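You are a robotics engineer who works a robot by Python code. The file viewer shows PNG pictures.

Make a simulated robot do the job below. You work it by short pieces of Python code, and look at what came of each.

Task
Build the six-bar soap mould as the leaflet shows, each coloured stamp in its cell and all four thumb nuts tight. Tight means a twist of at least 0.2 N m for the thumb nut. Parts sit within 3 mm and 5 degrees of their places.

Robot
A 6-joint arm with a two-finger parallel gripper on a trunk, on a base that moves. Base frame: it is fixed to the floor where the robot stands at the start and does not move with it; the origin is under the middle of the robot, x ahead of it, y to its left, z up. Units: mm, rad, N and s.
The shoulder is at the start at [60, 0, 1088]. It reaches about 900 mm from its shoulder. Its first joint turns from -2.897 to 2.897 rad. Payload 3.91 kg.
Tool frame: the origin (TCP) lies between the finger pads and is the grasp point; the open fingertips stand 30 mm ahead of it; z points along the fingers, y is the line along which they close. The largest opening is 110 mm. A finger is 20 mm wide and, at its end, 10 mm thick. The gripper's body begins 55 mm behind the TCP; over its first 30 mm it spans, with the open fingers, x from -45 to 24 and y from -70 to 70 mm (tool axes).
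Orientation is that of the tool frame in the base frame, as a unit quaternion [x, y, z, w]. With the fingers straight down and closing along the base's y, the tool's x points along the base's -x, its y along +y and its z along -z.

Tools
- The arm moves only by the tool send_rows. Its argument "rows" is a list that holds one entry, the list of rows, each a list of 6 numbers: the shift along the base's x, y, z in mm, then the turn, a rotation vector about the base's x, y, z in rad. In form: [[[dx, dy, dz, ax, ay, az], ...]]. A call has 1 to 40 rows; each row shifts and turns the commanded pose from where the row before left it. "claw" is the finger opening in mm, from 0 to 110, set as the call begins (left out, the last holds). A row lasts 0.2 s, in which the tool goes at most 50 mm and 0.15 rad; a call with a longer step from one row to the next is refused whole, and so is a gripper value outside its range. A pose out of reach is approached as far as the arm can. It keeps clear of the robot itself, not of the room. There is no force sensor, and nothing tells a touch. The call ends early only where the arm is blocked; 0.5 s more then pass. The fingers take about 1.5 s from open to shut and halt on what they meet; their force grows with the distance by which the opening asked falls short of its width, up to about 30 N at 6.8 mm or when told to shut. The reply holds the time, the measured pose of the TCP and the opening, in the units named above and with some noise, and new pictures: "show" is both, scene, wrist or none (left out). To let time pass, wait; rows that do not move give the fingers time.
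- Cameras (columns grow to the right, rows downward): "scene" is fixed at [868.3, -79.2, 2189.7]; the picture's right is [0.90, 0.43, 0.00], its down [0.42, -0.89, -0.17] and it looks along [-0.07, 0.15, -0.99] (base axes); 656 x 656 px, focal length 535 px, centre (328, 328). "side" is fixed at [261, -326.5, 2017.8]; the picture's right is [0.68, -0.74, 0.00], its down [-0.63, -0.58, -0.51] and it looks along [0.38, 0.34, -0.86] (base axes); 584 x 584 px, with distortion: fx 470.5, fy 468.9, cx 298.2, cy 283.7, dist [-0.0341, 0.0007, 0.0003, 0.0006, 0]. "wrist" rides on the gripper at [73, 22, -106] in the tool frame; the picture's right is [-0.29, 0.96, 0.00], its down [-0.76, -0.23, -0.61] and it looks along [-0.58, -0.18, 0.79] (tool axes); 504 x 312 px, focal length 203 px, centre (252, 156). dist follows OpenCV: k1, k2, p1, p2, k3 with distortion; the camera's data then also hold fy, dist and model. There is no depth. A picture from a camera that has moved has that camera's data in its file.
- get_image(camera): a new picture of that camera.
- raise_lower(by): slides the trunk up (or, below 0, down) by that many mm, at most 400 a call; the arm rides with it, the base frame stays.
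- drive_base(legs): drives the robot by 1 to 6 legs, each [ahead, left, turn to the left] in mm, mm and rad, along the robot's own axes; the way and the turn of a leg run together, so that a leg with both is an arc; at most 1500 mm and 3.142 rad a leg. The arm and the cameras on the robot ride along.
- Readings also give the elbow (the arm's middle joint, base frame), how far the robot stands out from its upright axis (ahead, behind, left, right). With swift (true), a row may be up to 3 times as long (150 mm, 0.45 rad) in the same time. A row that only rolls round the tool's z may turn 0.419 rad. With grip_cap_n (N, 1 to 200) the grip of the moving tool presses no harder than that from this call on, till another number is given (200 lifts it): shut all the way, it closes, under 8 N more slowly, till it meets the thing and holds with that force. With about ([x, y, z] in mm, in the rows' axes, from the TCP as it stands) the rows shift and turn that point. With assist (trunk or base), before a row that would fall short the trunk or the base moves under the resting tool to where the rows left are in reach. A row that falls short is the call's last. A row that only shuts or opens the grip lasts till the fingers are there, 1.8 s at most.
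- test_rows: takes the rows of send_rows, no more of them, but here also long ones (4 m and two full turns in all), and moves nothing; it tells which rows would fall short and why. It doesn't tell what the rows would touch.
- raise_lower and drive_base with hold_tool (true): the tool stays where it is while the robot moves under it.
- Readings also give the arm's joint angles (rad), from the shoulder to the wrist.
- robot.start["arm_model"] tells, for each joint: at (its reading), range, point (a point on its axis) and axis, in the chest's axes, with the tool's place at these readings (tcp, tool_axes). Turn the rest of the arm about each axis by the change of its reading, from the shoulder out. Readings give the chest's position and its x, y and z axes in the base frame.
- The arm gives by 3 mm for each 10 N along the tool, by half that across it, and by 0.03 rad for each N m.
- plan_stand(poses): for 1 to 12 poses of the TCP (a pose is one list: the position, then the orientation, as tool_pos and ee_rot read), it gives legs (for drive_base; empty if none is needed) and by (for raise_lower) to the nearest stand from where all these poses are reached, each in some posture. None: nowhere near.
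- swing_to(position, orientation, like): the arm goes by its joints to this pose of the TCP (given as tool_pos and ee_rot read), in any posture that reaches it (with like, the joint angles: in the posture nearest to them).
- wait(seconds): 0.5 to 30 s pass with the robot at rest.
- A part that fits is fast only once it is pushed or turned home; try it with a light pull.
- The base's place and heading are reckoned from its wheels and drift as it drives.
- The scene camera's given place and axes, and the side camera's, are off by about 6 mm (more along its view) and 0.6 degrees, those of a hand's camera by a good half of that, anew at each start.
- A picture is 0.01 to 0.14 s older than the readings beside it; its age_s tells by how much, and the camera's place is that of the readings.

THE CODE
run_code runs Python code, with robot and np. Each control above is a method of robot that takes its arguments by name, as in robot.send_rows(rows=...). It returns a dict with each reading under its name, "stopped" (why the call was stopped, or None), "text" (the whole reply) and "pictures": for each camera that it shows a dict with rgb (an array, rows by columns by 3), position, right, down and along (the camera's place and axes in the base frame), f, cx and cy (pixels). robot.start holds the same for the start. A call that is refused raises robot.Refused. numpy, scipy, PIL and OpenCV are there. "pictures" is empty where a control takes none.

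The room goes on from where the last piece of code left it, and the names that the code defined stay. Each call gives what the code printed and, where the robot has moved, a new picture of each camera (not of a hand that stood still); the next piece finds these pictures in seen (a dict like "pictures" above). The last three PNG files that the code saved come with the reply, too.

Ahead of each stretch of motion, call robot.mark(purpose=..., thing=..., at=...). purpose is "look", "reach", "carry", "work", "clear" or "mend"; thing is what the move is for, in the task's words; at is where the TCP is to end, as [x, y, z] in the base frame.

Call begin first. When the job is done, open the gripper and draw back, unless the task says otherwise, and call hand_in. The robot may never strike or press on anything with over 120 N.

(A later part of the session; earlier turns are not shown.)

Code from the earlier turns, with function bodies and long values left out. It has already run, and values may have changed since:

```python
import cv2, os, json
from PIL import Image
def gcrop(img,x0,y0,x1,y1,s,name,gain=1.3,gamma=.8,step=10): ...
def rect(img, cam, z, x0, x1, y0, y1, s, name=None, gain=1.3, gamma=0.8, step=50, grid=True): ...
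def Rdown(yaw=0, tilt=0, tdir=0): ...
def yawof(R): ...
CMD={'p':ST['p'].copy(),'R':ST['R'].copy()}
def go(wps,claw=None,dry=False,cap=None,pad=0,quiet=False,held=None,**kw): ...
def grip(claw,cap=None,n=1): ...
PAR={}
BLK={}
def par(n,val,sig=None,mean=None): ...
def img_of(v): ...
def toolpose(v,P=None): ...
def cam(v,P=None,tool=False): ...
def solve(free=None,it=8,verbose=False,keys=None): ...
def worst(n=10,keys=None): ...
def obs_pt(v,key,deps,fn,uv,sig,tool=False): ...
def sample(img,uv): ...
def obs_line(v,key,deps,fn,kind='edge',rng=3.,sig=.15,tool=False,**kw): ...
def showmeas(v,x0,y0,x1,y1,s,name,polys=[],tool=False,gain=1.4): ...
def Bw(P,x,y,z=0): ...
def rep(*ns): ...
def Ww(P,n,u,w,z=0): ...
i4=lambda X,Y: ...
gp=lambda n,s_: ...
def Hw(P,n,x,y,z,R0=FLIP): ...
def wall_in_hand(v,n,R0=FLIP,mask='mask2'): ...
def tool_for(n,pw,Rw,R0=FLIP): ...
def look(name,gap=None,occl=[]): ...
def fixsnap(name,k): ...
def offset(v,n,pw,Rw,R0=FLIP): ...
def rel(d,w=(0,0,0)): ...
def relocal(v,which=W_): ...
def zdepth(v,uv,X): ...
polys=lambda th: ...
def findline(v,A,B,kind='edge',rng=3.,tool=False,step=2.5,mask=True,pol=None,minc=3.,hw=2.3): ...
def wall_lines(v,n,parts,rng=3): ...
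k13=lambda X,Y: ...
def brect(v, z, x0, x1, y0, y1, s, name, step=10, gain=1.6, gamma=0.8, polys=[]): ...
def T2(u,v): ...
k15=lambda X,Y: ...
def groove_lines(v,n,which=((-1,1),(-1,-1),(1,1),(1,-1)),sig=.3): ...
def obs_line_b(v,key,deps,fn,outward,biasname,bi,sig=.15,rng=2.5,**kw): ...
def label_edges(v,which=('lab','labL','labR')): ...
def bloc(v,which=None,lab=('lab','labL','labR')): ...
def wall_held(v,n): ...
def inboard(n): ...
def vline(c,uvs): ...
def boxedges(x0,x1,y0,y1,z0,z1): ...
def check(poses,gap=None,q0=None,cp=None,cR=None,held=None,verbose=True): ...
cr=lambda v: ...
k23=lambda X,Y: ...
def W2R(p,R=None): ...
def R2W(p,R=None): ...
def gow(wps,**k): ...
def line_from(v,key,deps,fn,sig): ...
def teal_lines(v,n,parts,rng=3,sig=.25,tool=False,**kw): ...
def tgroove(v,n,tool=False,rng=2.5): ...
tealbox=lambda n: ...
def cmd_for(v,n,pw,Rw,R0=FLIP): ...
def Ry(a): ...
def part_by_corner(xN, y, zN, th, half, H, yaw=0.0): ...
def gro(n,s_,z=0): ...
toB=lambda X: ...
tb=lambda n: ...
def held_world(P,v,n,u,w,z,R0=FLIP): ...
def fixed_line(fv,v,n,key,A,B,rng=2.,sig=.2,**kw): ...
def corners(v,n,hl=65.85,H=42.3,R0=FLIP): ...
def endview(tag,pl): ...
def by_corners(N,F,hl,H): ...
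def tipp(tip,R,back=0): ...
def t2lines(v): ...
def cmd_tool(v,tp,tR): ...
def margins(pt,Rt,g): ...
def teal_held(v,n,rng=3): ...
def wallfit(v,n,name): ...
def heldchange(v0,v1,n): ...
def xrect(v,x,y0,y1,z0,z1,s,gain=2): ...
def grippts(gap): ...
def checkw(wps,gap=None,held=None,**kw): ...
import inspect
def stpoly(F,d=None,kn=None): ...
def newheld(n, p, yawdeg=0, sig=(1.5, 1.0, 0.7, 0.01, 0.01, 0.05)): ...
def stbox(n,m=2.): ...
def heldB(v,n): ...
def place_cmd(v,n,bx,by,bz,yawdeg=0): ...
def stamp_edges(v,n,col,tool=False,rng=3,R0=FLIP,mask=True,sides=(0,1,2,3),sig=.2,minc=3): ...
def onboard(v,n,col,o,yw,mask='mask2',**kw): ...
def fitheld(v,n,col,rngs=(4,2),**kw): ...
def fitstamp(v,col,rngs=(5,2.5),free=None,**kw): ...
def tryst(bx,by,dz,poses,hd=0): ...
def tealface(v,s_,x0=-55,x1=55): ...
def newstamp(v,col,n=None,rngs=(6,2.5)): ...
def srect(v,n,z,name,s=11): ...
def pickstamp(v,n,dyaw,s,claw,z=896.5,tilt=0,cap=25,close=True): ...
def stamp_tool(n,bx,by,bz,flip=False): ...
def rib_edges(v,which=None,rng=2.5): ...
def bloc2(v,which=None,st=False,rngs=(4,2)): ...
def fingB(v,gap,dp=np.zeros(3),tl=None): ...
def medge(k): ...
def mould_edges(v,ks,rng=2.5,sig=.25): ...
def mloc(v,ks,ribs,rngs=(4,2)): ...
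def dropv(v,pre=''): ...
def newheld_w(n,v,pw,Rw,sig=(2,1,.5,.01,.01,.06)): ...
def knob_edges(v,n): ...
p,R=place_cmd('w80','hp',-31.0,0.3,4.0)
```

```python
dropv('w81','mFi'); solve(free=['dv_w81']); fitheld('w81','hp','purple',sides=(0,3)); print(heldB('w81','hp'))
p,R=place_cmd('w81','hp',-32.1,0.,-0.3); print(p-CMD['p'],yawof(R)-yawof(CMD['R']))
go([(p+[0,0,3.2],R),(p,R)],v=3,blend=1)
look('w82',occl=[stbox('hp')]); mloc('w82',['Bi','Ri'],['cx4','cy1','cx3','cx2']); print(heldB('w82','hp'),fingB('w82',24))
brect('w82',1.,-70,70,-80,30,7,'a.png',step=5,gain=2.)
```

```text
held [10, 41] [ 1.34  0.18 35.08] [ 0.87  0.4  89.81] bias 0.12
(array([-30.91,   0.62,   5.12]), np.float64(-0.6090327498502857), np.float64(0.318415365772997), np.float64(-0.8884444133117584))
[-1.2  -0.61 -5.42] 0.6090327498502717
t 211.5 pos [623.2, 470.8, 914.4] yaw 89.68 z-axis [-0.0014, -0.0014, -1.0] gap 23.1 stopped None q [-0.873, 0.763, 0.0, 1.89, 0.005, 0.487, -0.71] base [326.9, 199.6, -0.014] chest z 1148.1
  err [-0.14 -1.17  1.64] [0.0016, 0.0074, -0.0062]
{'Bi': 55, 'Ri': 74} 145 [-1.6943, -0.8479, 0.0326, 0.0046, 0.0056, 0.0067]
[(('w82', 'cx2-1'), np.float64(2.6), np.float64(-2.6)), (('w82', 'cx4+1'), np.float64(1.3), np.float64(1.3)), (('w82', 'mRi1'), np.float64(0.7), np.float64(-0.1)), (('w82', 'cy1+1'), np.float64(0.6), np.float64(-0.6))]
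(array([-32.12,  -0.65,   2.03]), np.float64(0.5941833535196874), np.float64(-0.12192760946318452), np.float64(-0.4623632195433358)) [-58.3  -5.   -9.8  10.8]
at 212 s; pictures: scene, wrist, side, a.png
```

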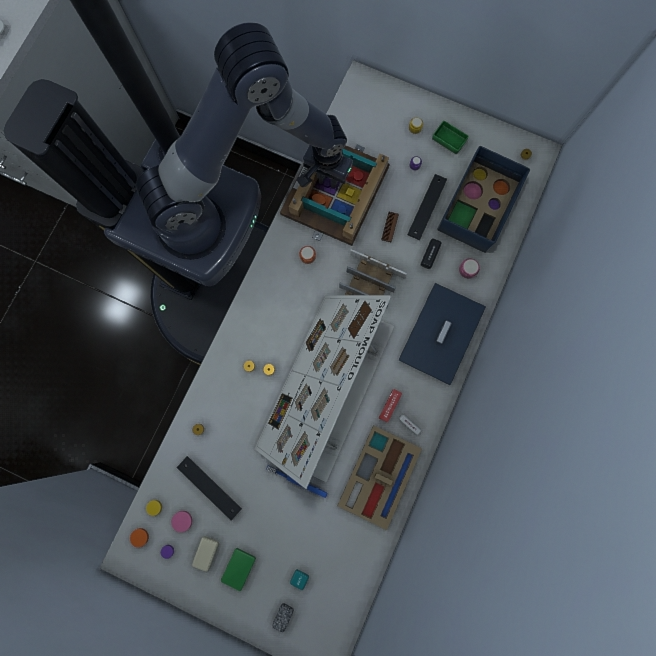

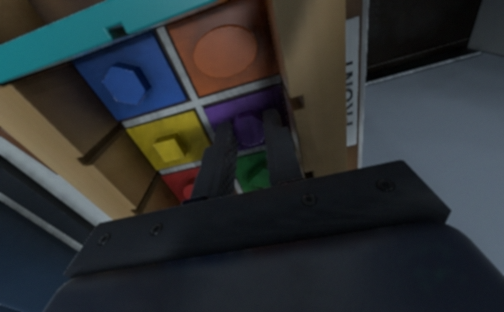

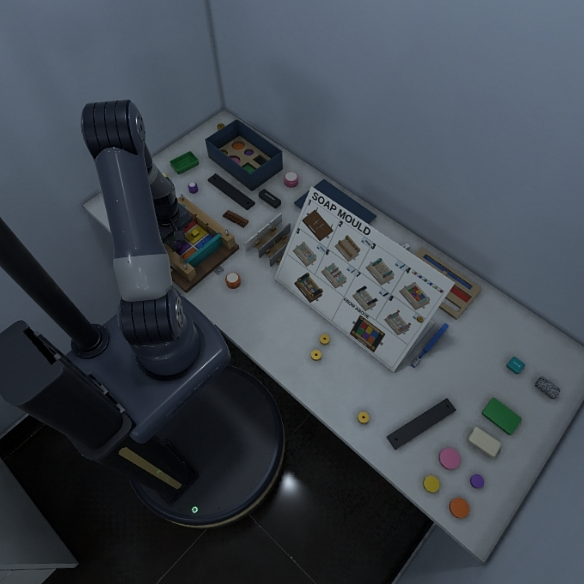

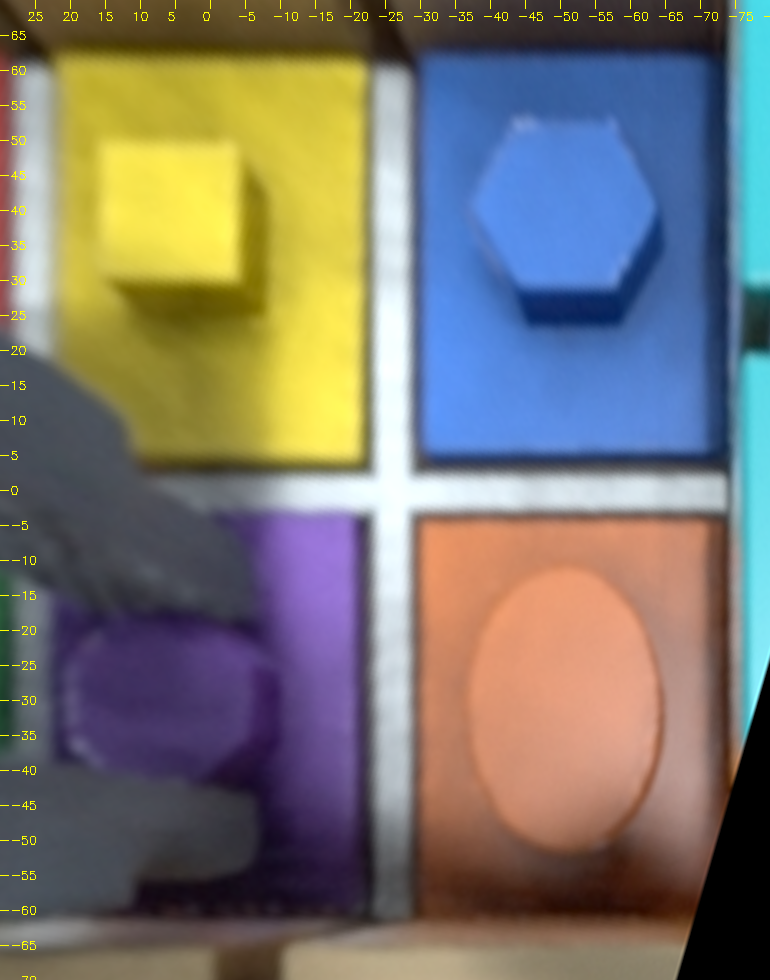

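```python
go([rel([-.2,.6,-1.3])],v=3)
look('w83',occl=[stbox('hp')]); 
mloc('w83',['Bi','Ri'],['cx4','cy1','cx3']); print(heldB('w83','hp'),fingB('w83',24))
dropv('w82','cx2'); solve(free=['dv_w82']); print(heldB('w82','hp'))
dropv('w81','m'); mloc('w81',['Bi','Ri'],['cx4','cy1','cx3']); print(heldB('w81','hp'))
brect('w83',1.,-70,70,-80,30,7,'a.png',step=5,gain=2.)
```

```text
t 211.9 pos [623.0, 471.1, 914.3] yaw 89.68 z-axis [-0.0014, -0.0014, -1.0] gap 23.1 stopped None q [-0.874, 0.764, 0.0, 1.89, 0.003, 0.487, -0.709] base [326.9, 199.6, -0.014] chest z 1148.1
  err [-0.14 -1.47  2.84] [0.0016, 0.0074, -0.0062]
{'Bi': 55, 'Ri': 74} 123 [-1.8586, -0.9864, 0.0859, 0.008, 0.0042, 0.0075]
[(('w83', 'cx4+1'), np.float64(0.9), np.float64(0.9)), (('w83', 'mRi1'), np.float64(0.8), np.float64(-0.1)), (('w83', 'cy1+1'), np.float64(0.6), np.float64(-0.6)), (('w83', 'mBi1'), np.float64(0.5), np.float64(0.5))]
(array([-32.39,  -0.36,   2.01]), np.float64(0.605087651818551), np.float64(-0.0014563331646361356), np.float64(-0.25620503960743807)) [-58.6  -5.4  -9.7  11.1]
(array([-32.19,  -0.62,   2.1 ]), np.float64(0.6436084386853633), np.float64(-0.013694022194928704), np.float64(-0.33482567110981054))
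{'Bi': 54, 'Ri': 48} 124 [-1.2975, -1.361, 0.901, 0.0083, 0.0058, 0.0026]
[(('w81', 'mRi0'), np.float64(1.1), np.float64(-0.9)), (('w81', 'oBe2'), np.float64(1.1), np.float64(1.1)), (('w81', 'mRi1'), np.float64(1.1), np.float64(-0.4)), (('w81', 'mBi1'), np.float64(0.9), np.float64(0.9))]
(array([-31.55,  -0.19,   6.26]), np.float64(-0.107861432623148), np.float64(-0.015619137167912899), np.float64(-0.3224567251161096))
at 212 s; pictures: scene, wrist, side, a.png
```

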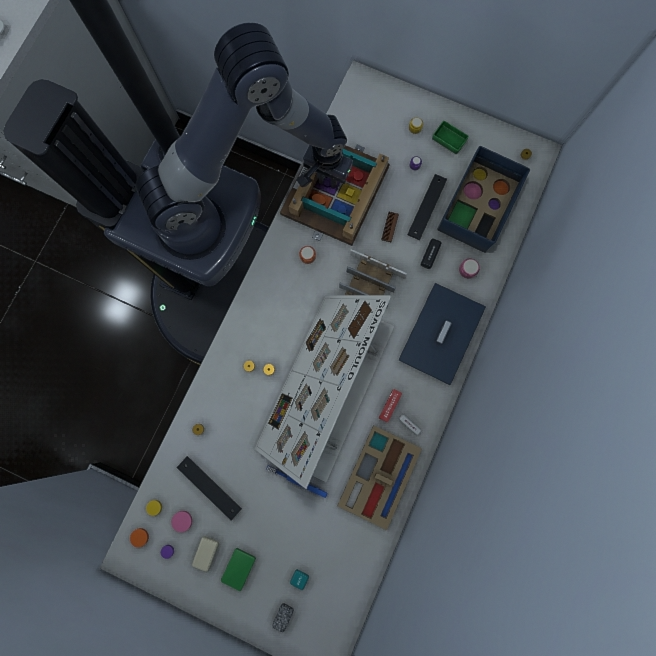

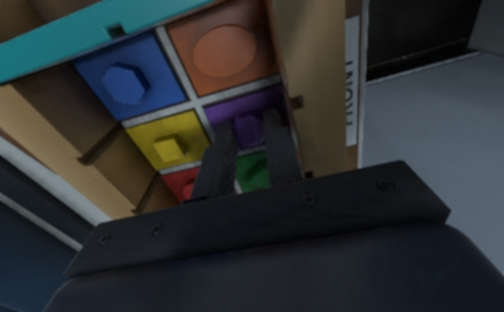

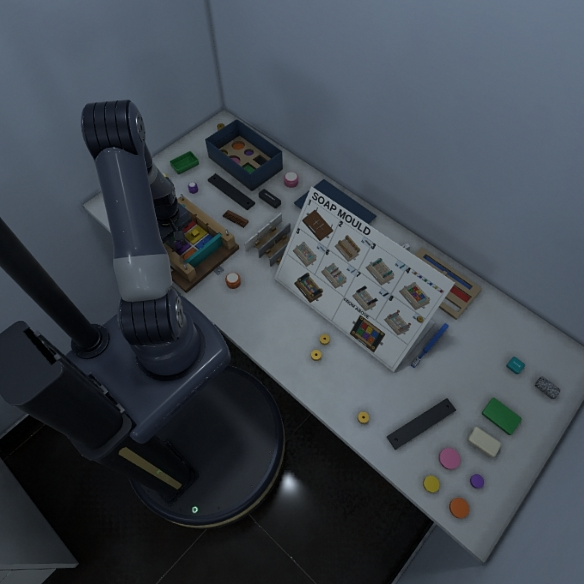

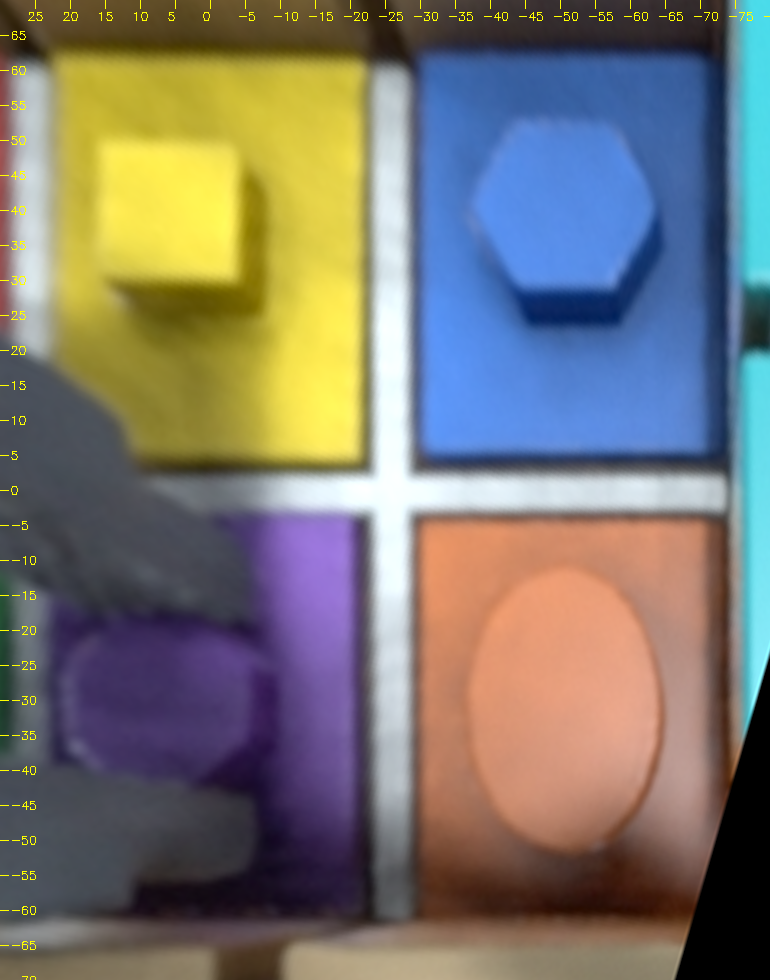

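```python
robot.mark(purpose='clear',thing='purple stamp',at=[float(x) for x in CMD['p']+[20,0,100]])
go([rel([0.3,0,2.2])],v=4,quiet=True)
pw,Rw=R2W(CMD['p'],CMD['R'])
grip(27)
gow([(pw+[0.5,0,16],Rw),(pw+[5,0,60],Rw),(pw+[30,-5,100],Rw)],v=30,blend=15)
look('w84'); mloc('w84',['Bi','Ri','Fi','Ro'],['cx4','cy1','cx3','cx2','cx1','cy2','cy3'])
brect('w84',1.,-70,70,-85,80,6,'a.png',step=5,gain=2.)
fixsnap('S6','S'); fixsnap('D6','D')
rect(img_of('S6'),cam('S6'),900,720,930,180,360,5,'b.png',step=20); gcrop(img_of('D6'),230,200,310,280,11,'c.png',gain=1.8)
```

```text
t 213.5 pos [623.0, 472.7, 914.5] yaw 90.00 z-axis [-0.0014, -0.0014, -1.0] gap 26.9 stopped None q [-0.876, 0.766, 0.0, 1.892, 0.005, 0.483, -0.714] base [326.8, 199.7, -0.014] chest z 1147.9
t 215.1 pos [652.6, 467.7, 1013.5] yaw 90.00 z-axis [-0.0042, -0.0014, -1.0] gap 26.9 stopped None q [-0.808, 0.534, 0.0, 1.819, 0.003, 0.789, -0.778] base [326.8, 199.6, -0.014] chest z 1147.9
  err [-0.77  0.56 -0.16] [0.0016, 0.0102, -0.0006]
{'Bi': 34, 'Ri': 33, 'Fi': 43, 'Ro': 20} 191 [1.1317, -0.5341, -2.7633, 0.0024, 0.0086, 0.0024]
[(('w84', 'cy3-1'), np.float64(2.6), np.float64(2.6)), (('w84', 'cy2-1'), np.float64(2.3), np.float64(2.2)), (('w84', 'cy1-1'), np.float64(2.1), np.float64(2.0)), (('w84', 'cx2-1'), np.float64(1.9), np.float64(-1.8))]
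at 215 s; pictures: scene, wrist, side, a.png, b.png, c.png
```

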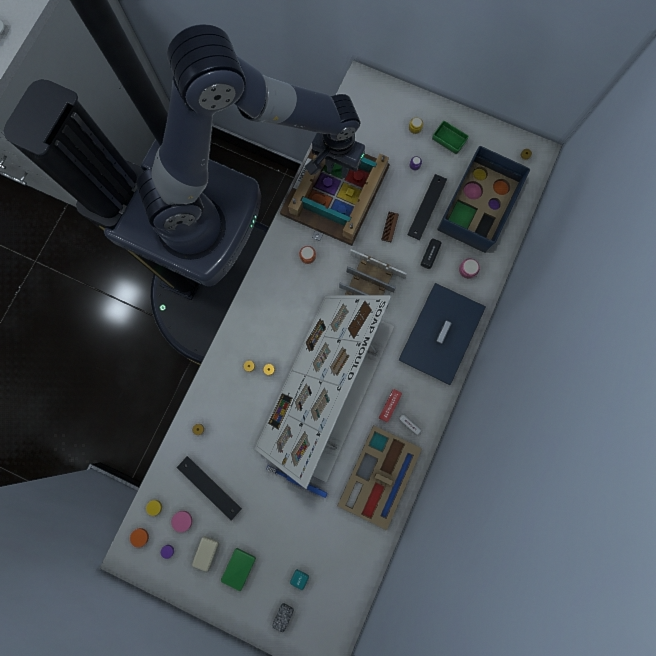

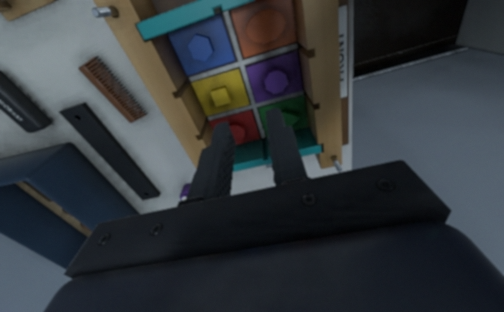

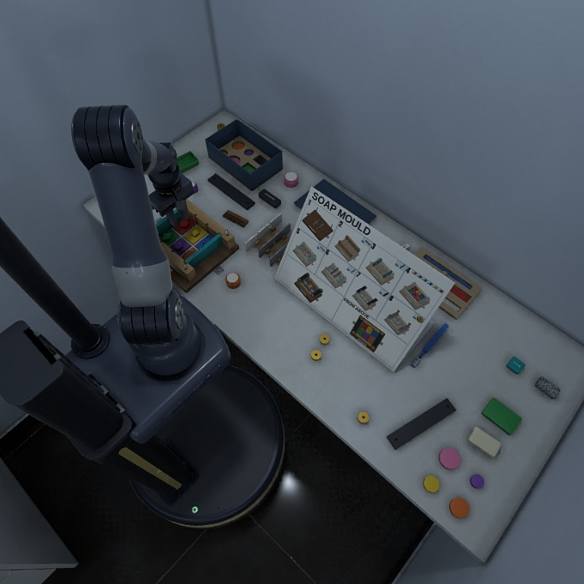

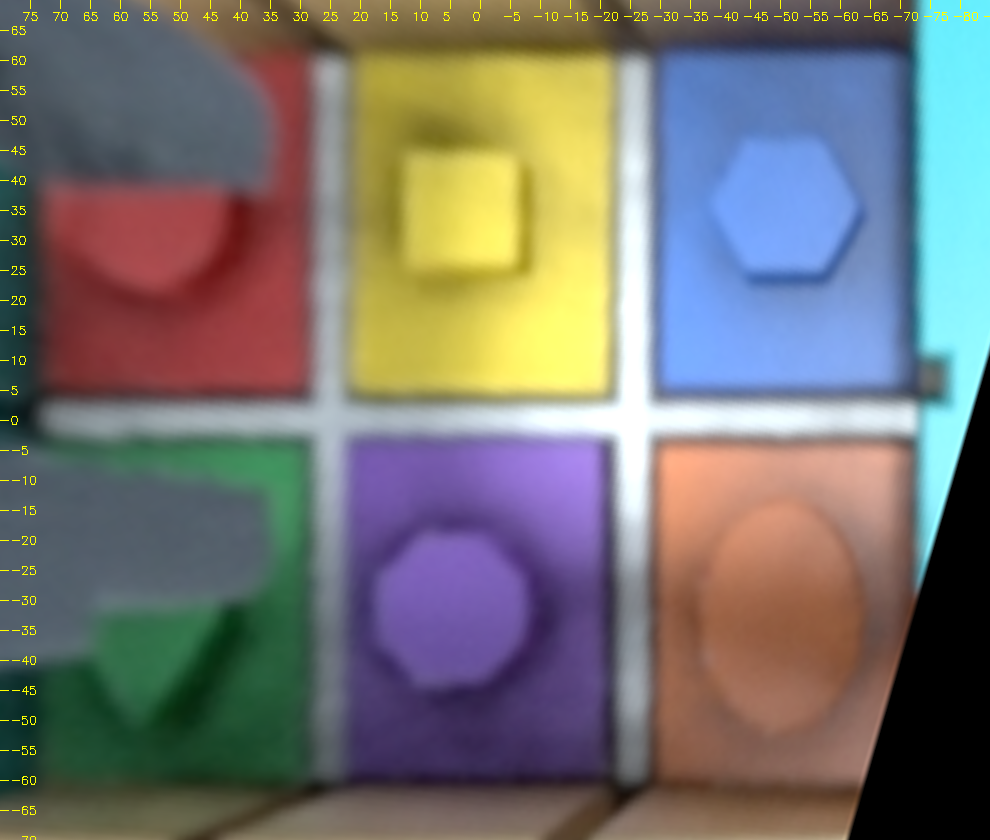

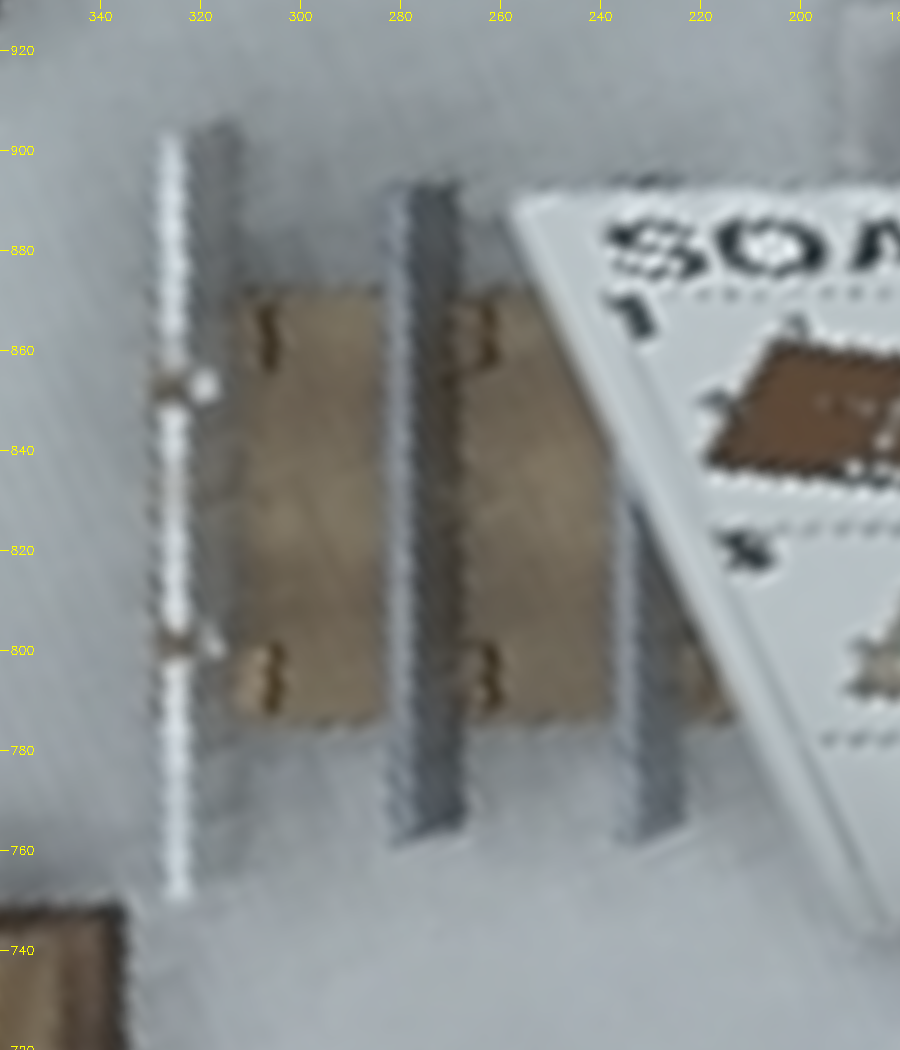

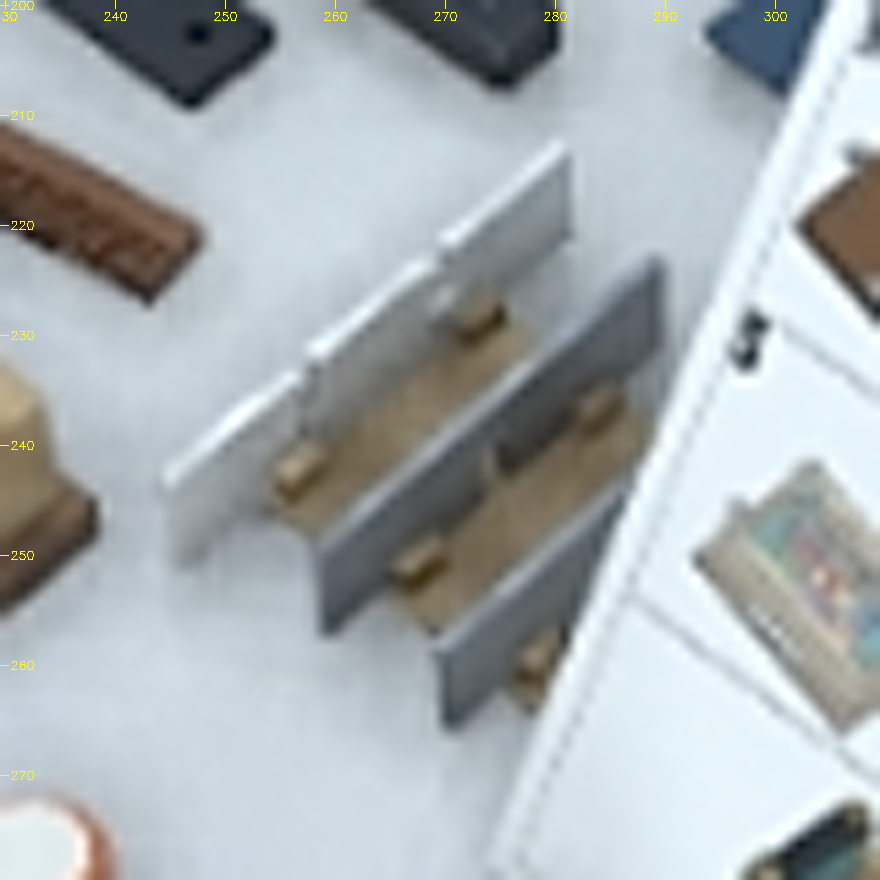

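```python
for n,col,o,sd in(('pB','purple',[-32,.5],(0,1,2,3)),('yB','yellow',[32.4,0],(0,1,2,3)),('oB','orange',[-32.3,-51],(0,1,2)),('bB','blue',[32.8,-51.6],(0,1,2))): onboard('w84',n,col,o,0,sides=sd)
print(toB(cam('w84').p))
im=img_of('w84').astype(np.float32); c=cam('w84')
import matplotlib; matplotlib.use('Agg'); import matplotlib.pyplot as plt
fig,ax=plt.subplots(2,1,figsize=(12,9))
ys=np.arange(-35,35,.1)
for x0,ls in((-12,'-'),(12,'--')):
    pr=np.mean([sample(im,c.proj(np.array([Bw(PAR,x0+d,y,1) for y in ys]))) for d in(-4,-2,0,2,4)],0)
    for k,cl in enumerate('rgb'): ax[0].plot(ys,pr[:,k],cl+ls)
xs=np.arange(-12,12,.1)
for y0,ls in((0,'-'),(-50,'--')):
    pr=np.mean([sample(im,c.proj(np.array([Bw(PAR,x,y0+d,1) for x in xs]))) for d in(-12,-6,0,6,12)],0)
    for k,cl in enumerate('rgb'): ax[1].plot(xs,pr[:,k],cl+ls)
for a in ax: a.grid(); a.xaxis.set_major_locator(plt.MultipleLocator(2))
plt.tight_layout(); plt.savefig('a.png',dpi=100)
```

```text
pB [21, 22, 28, 31] board xy [-31.43   0.69] deg 0.32 bias 0.21
yB [20, 21, 26, 29] board xy [32.25 -0.46] deg -0.45 bias 0.18
oB [28, 0, 32] board xy [-31.43 -50.48] deg -0.20 bias -0.03
bB [27, 28, 29] board xy [ 33.3  -51.76] deg 0.02 bias 0.26
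[-21.62 -75.74 233.27]
Traceback (most recent call last):
  File "code132", line 4, in <module>
    import matplotlib; matplotlib.use('Agg'); import matplotlib.pyplot as plt
    ^^^^^^^^^^^^^^^^^
ModuleNotFoundError: No module named 'matplotlib'
at 215 s; pictures: none, as the robot has not moved
```

```python
def plot(series,xs,name=None,W=1300,H=380,step=2,ymax=None):
    im_=np.full((H,W,3),255,np.uint8); x0,x1=xs[0],xs[-1]; ymax=ymax or max(np.max(s[0]) for s in series)*1.05
    X=lambda x:((np.array(x)-x0)/(x1-x0)*(W-1)); 
    for t in np.arange(np.ceil(x0/step)*step,x1,step): u=int(X(t)); cv2.line(im_,(u,0),(u,H),(215,215,215),1); cv2.putText(im_,'%g'%t,(u-8,H-4),0,.35,(0,0,0),1)
    for y,col,th in series: cv2.polylines(im_,[np.round(np.stack([X(xs),H-15-y/ymax*(H-15)],1)*16).astype(np.int32)],False,col,th,cv2.LINE_AA,4)
    if name: Image.fromarray(im_).save(name)
    return im_
CL=[(220,0,0),(0,160,0),(0,0,220)]
im=img_of('w84').astype(np.float32); c=cam('w84'); ys=np.arange(-35,35,.1); S1=[];S2=[]
for x0,th in((-12,2),(12,1)):
    pr=np.mean([sample(im,c.proj(np.array([Bw(PAR,x0+d,y,1) for y in ys]))) for d in(-4,-2,0,2,4)],0); S1+=[(pr[:,k],CL[k],th) for k in range(3)]
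xs=np.arange(-12,12,.1)
for y0,th in((0,2),(-50,1)):
    pr=np.mean([sample(im,c.proj(np.array([Bw(PAR,x,y0+d,1) for x in xs]))) for d in(-12,-6,0,6,12)],0); S2+=[(pr[:,k],CL[k],th) for k in range(3)]
Image.fromarray(np.vstack([plot(S1,ys),plot(S2,xs,step=1)])).save('a.png')
```

```text
at 215 s; pictures: a.png
```

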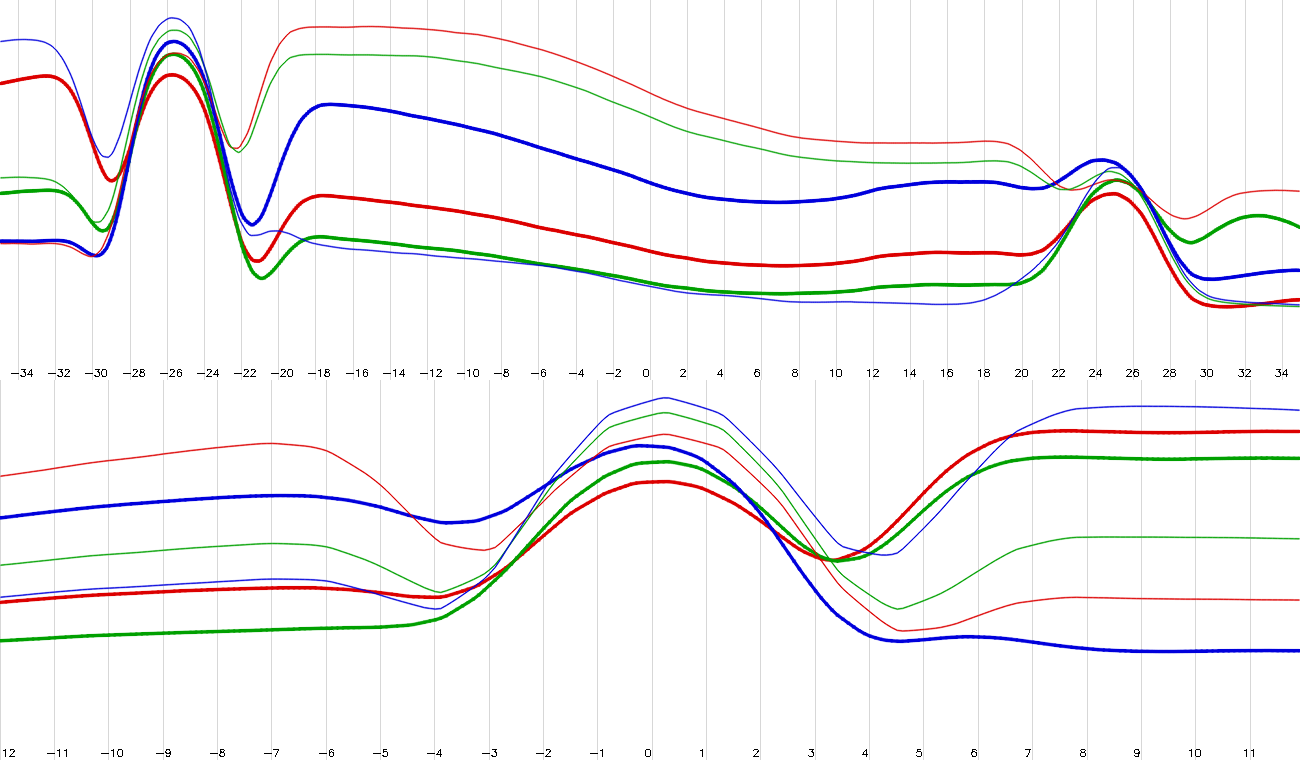

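```python
g=np.array([816.,325.3,913.]); yw=1.0
wps=[([765,370,1015],Rdown(25)),(g+[-3,3,70],Rdown(yw)),(g+[0,0,35],Rdown(yw))]
m,qs=checkw(wps+[(g,Rdown(yw))],gap=24,blend=40)
if m[:,1:3].min()>30:
    robot.mark(purpose='reach',thing='long divider',at=[float(x) for x in W2R(g)])
    gow(wps,claw=22,blend=40)
    look('w85'); gcrop(img_of('w85'),60,0,400,230,4,'a.png',gain=1.6,step=20); print(toolpose('w85')[0])
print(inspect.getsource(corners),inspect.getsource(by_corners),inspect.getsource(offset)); rep('fing','h3b','h4','mount')
```

```text
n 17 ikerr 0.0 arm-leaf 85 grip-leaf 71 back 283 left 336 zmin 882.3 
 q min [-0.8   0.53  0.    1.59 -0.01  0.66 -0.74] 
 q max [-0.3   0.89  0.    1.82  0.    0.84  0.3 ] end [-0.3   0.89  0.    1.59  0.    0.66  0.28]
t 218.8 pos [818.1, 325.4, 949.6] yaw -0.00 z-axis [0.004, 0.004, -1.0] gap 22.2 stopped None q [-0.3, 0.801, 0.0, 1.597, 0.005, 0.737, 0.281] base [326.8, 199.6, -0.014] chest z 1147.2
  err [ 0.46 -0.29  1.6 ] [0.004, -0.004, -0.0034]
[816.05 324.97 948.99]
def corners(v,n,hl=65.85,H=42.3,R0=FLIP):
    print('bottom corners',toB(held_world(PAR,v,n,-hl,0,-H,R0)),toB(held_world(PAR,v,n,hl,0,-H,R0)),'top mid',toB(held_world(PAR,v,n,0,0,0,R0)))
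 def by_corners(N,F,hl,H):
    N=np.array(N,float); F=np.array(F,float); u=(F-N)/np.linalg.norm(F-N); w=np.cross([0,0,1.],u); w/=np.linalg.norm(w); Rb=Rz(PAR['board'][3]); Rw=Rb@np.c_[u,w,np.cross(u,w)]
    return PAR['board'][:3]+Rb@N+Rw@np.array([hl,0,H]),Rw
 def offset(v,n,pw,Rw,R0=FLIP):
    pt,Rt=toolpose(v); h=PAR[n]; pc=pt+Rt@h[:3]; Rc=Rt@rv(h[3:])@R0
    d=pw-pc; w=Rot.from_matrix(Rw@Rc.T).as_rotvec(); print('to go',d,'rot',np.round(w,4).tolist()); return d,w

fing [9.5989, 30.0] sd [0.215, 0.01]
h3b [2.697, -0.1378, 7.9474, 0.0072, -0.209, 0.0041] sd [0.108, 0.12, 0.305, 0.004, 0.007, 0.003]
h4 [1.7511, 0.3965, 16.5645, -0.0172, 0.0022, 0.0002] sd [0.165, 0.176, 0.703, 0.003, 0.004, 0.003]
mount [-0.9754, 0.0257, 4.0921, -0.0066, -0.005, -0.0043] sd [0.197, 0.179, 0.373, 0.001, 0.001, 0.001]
at 219 s; pictures: scene, wrist, side, a.png
```

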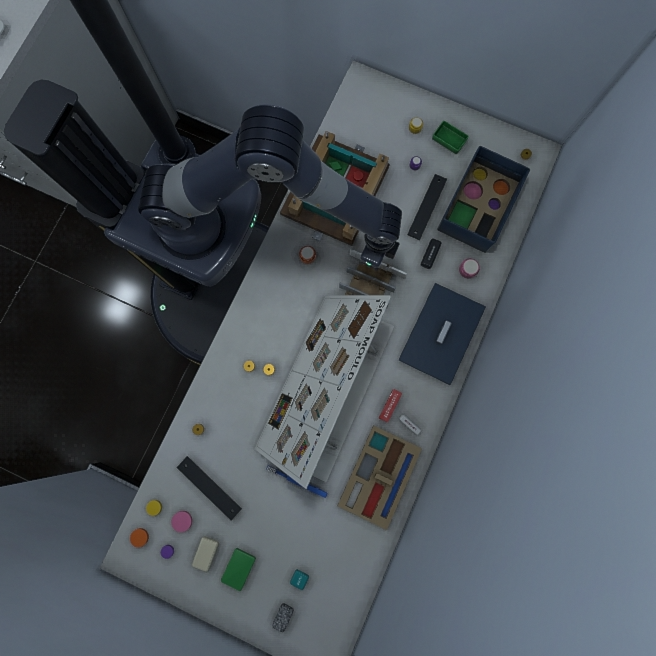

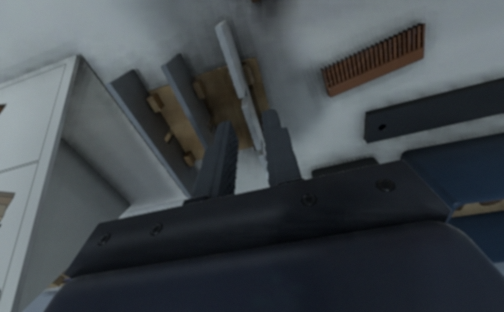

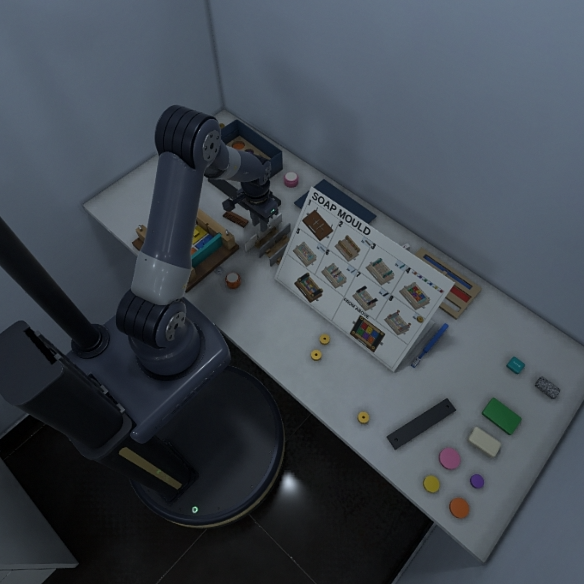

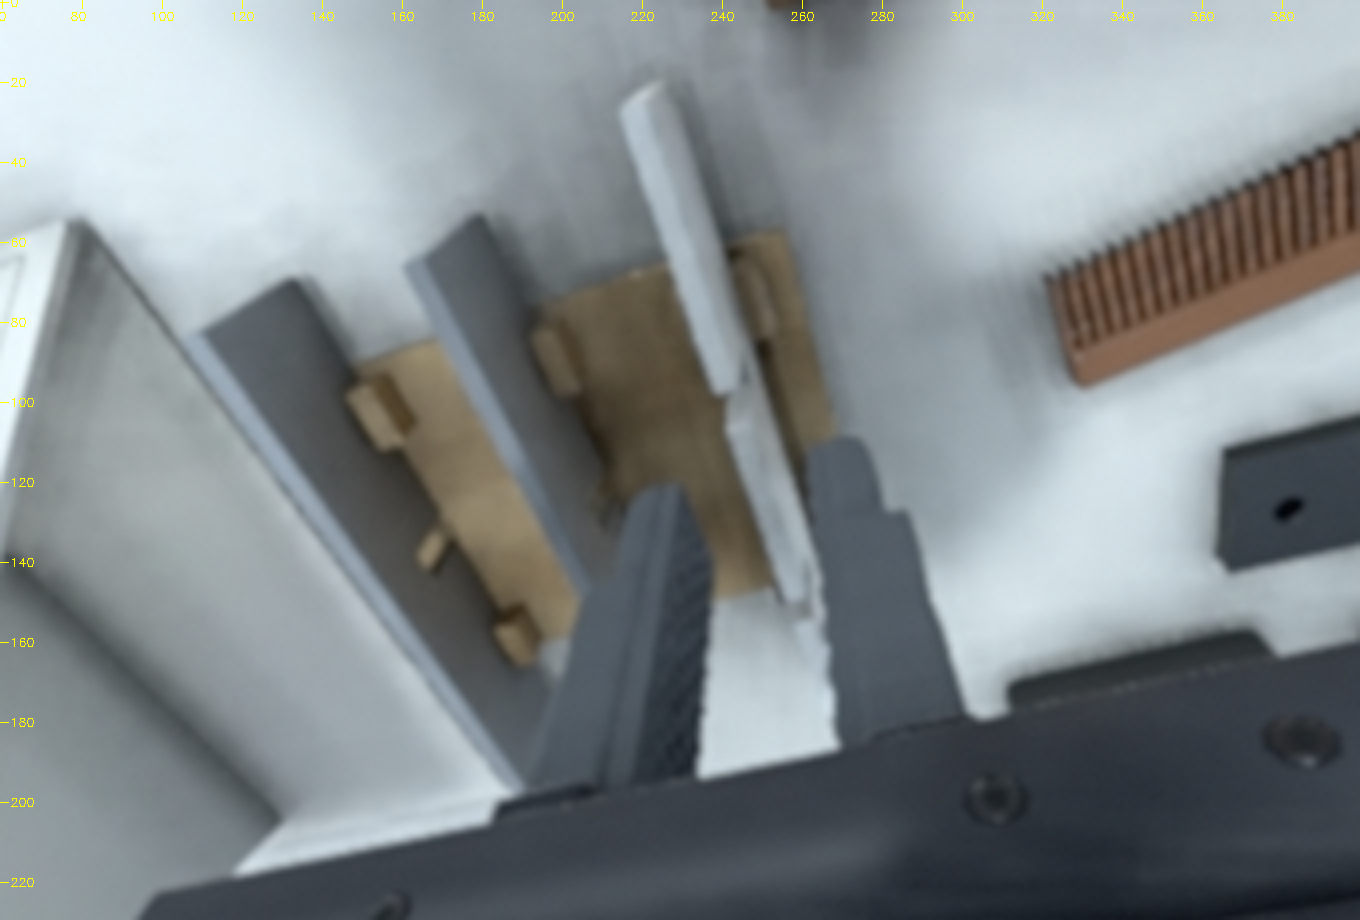

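```python
par('ddim',[76.5,65.5,2.5,36.,3.3],[1,1,.5,4,.5])   # half length long, half length cross, half thickness, height, half slot
par('dL',[827,325.7,900,.018],[4,4,4,.03]); par('dC1',[828,280.5,900,.015],[4,4,4,.03]); par('dC2',[828.5,235.5,900,.015],[4,4,4,.03])
BLK['dz','a']=(['dL','dC1','dC2'],lambda P:np.array([P['dL'][2]-P['dC1'][2],P['dC1'][2]-P['dC2'][2],(P['dL'][3]-P['dC1'][3])*50,(P['dC2'][3]-P['dC1'][3])*50])/.3)
def DP(n,u,w,z): # u: signed fraction of half length or mm ; w: -1/+1 side; z: 0 top, 1 bottom
    return lambda P:Ww(P,n,u(P) if callable(u) else u,w*P['ddim'][2],-z*P['ddim'][3])
hl=lambda n,s_:(lambda P:s_*P['ddim'][0 if n=='dL' else 1])
pts=[('dL',hl('dL',-1),-1,0,(214.3,27)),('dL',hl('dL',-1),1,1,(224.5,20)),('dL',lambda P:-25.5-P['ddim'][4],-1,0,(237.5,98.5)),('dL',lambda P:-25.5+P['ddim'][4],-1,0,(241,106.5)),('dL',lambda P:25.5-P['ddim'][4],-1,0,(256,150.3)),
 ('dC1',hl('dC1',-1),-1,0,(160.3,65.3)),('dC1',hl('dC1',-1),1,1,(180,53)),('dC2',hl('dC2',-1),-1,0,(106,84.5)),('dC2',hl('dC2',-1),1,1,(133,69.3))]
for i,(n,u,w,z,uv) in enumerate(pts): obs_pt('w85','dp%d'%i,[n,'ddim'],DP(n,u,w,z),np.array(uv)+.0,.6)
cS=cam('S6')
for i,(n,u,xy) in enumerate([('dL',hl('dL',-1),(750,324.3)),('dL',hl('dL',1),(904,326)),('dL',-25.5,(801,325)),('dL',25.5,(852.5,325.5)),('dC1',hl('dC1',-1),(761.5,279.5)),('dC1',hl('dC1',1),(893.5,280.5)),('dC2',hl('dC2',-1),(762,234))]):
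    obs_pt('S6','dp%d'%i,[n,'ddim'],DP(n,u,0,0),cS.proj(np.array([*xy,900.])),.4)
FR=['dL','dC1','dC2','ddim','dv_w85']; solve(free=FR); rep(*FR)
def dedges(v,n,rng=2.5):
    e=(lambda P:P['ddim'][0 if n=='dL' else 1]); o=[]
    segs=[(-1,-30),(-21,21)] if n=='dL' else [(-1,30)]
    for j,(a,b) in enumerate(segs):
        ua=(lambda P,a=a:-e(P)+3) if a==-1 else a
        o.append(obs_line(v,n+'tl%d'%j,[n,'ddim'],lambda P,ua=ua,b=b:(DP(n,ua,-1,0)(P),DP(n,b,-1,0)(P)),'edge',rng,.2,minc=3))
        if n!='dL': o.append(obs_line(v,n+'tr%d'%j,[n,'ddim'],lambda P,ua=ua,b=b:(DP(n,ua,1,0)(P),DP(n,b,1,0)(P)),'edge',1.5,.2,minc=3))
    o.append(obs_line(v,n+'br',[n,'ddim'],lambda P:(DP(n,-e(P)+3,1,1)(P),DP(n,-45,1,1)(P)),'edge',rng,.3,minc=3))
    o.append(obs_line(v,n+'en',[n,'ddim'],lambda P:(DP(n,-e(P),1,.15)(P),DP(n,-e(P),1,.9)(P)),'edge',rng,.3,minc=3))
    return o
for r_ in(2.5,1.5):
    o=[dedges('w85',n,r_) for n in('dL','dC1','dC2')]; solve(free=FR)
print(o); rep(*FR); worst(8,lambda k:k[0] in('w85','S6'))
def dpoly(F,hl_,slots=(),up=True):
    t=PAR['ddim'][2];H=PAR['ddim'][3]
    return [[F(a*hl_,b*t,0) for a,b in((1,1),(1,-1),(-1,-1),(-1,1),(1,1))],[F(-hl_,t,0),F(-hl_,t,-H),F(hl_,t,-H),F(hl_,t,0)]]
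showmeas('w85',90,0,290,200,5,'a.png',sum([dpoly(lambda u,w,z,n=n:Ww(PAR,n,u,w,z),PAR['ddim'][0 if n=='dL' else 1]) for n in('dL','dC1','dC2')],[]))
```

```text
dL [827.1862, 323.8919, 901.7175, 0.0099] sd [0.382, 0.442, 0.91, 0.005]
dC1 [827.3737, 279.9151, 901.5815, 0.0086] sd [0.509, 0.502, 0.912, 0.006]
dC2 [828.0826, 235.1221, 901.5031, 0.0089] sd [0.578, 0.74, 0.93, 0.008]
ddim [76.753, 65.9309, 2.0963, 35.5562, 3.3978] sd [0.373, 0.475, 0.262, 1.441, 0.267]
dv_w85 [-0.1316, 0.4836, 0.069, 0.0002, 0.0002, 0.0005] sd [0.398, 0.481, 0.576, 0.002, 0.002, 0.002]
[[27, 17, 15, 0], [31, 32, 3, 5], [19, 43, 9, 8]]
dL [827.1618, 324.1756, 901.9942, 0.0066] sd [0.378, 0.4, 0.862, 0.003]
dC1 [827.4372, 279.3552, 901.8934, 0.0065] sd [0.492, 0.37, 0.86, 0.003]
dC2 [827.8725, 234.183, 901.82, -0.0007] sd [0.515, 0.494, 0.88, 0.003]
ddim [76.574, 65.8983, 2.3213, 38.2222, 3.4085] sd [0.367, 0.467, 0.047, 0.384, 0.266]
dv_w85 [-0.0579, 0.4557, 0.0164, -0.001, 0.0005, 0.0008] sd [0.392, 0.459, 0.575, 0.002, 0.002, 0.002]
[(('w85', 'dp1'), np.float64(2.6), np.float64(1.4)), (('w85', 'dp8'), np.float64(1.8), np.float64(0.2)), (('w85', 'dp7'), np.float64(1.4), np.float64(-1.0)), (('w85', 'dp5'), np.float64(1.2), np.float64(-0.1)), (('w85', 'dp2'), np.float64(1.2), np.float64(0.6)), (('w85', 'dC2tl0'), np.float64(1.0), np.float64(0.4)), (('w85', 'dp6'), np.float64(1.0), np.float64(-0.1)), (('w85', 'dC1br'), np.float64(0.9), np.float64(-0.5))]
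at 219 s; pictures: a.png
```

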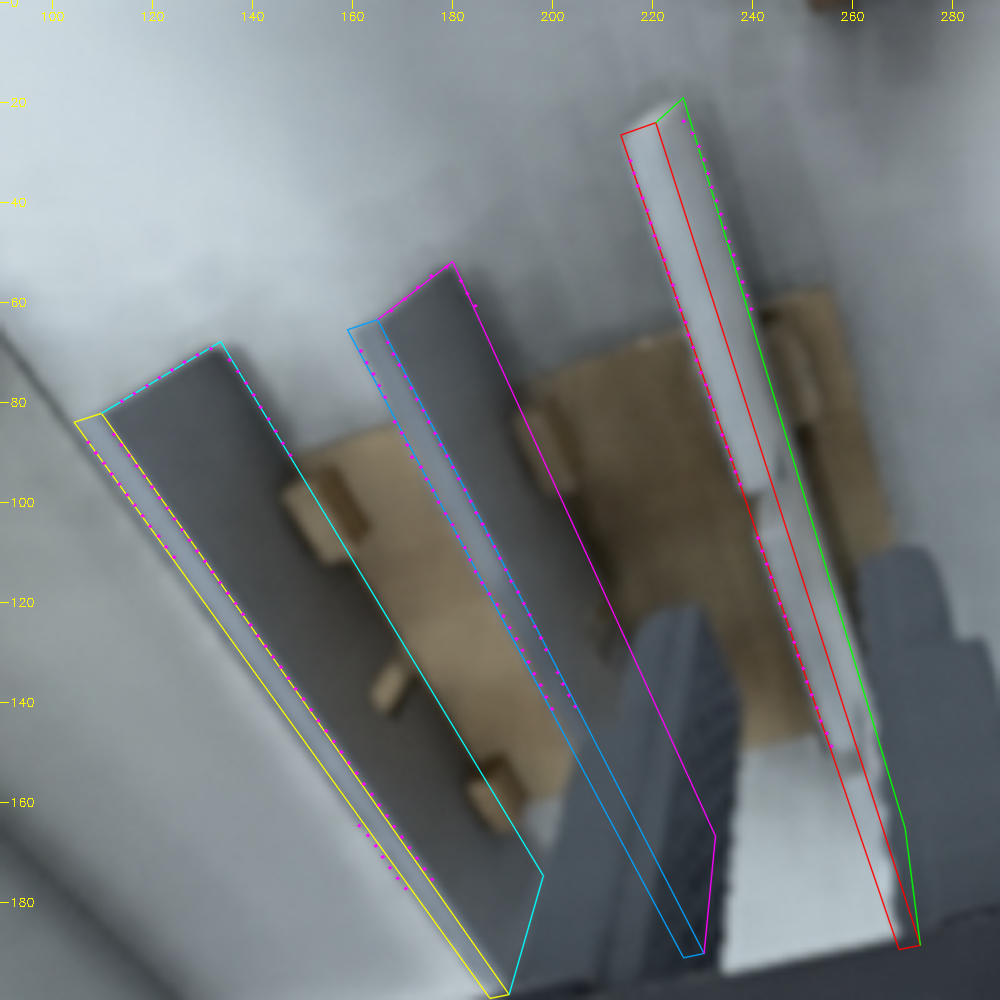

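```python
d=PAR['dL']; g=Ww(PAR,'dL',-10.5,0,-19+30.7); p,R=cmd_tool('w85',g,Rdown(np.degrees(d[3]))); print(p,yawof(R),R[:,2],g)
go([(p+[0,0,20],R),(p,R)],claw=18,v=20,blend=8)
look('w86'); print(toolpose('w86')[0],yawof(toolpose('w86')[1]))
o=[dedges('w86',n,2.5) for n in('dL','dC1')]; solve(free=['dv_w86']); pt,Rt=toolpose('w86'); print(Rt.T@(PAR['dL'][:3]-pt),yawof(Rt),np.degrees(PAR['dL'][3]))
showmeas('w86',90,0,330,200,5,'a.png',sum([dpoly(lambda u,w,z,n=n:Ww(PAR,n,u,w,z),PAR['ddim'][0 if n=='dL' else 1]) for n in('dL','dC1','dC2')],[]))
```

```text
[818.29 324.36 912.68] -0.34858561672886407 [-0. -0. -1.] [816.66 324.11 913.69]
t 220.3 pos [817.3, 325.0, 913.7] yaw -0.34 z-axis [0.002, 0.004, -1.0] gap 18.0 stopped None q [-0.298, 0.885, 0.0, 1.59, 0.003, 0.661, 0.29] base [326.8, 199.6, -0.014] chest z 1147.2
  err [-0.99  0.64  1.02] [0.0055, -0.0049, 0.0001]
[816.69 324.39 911.6 ] 0.3994668218563898
[-10.11  -0.12  10.24] 0.2932435928654904 0.37744351640595897
at 220 s; pictures: scene, wrist, side, a.png
```

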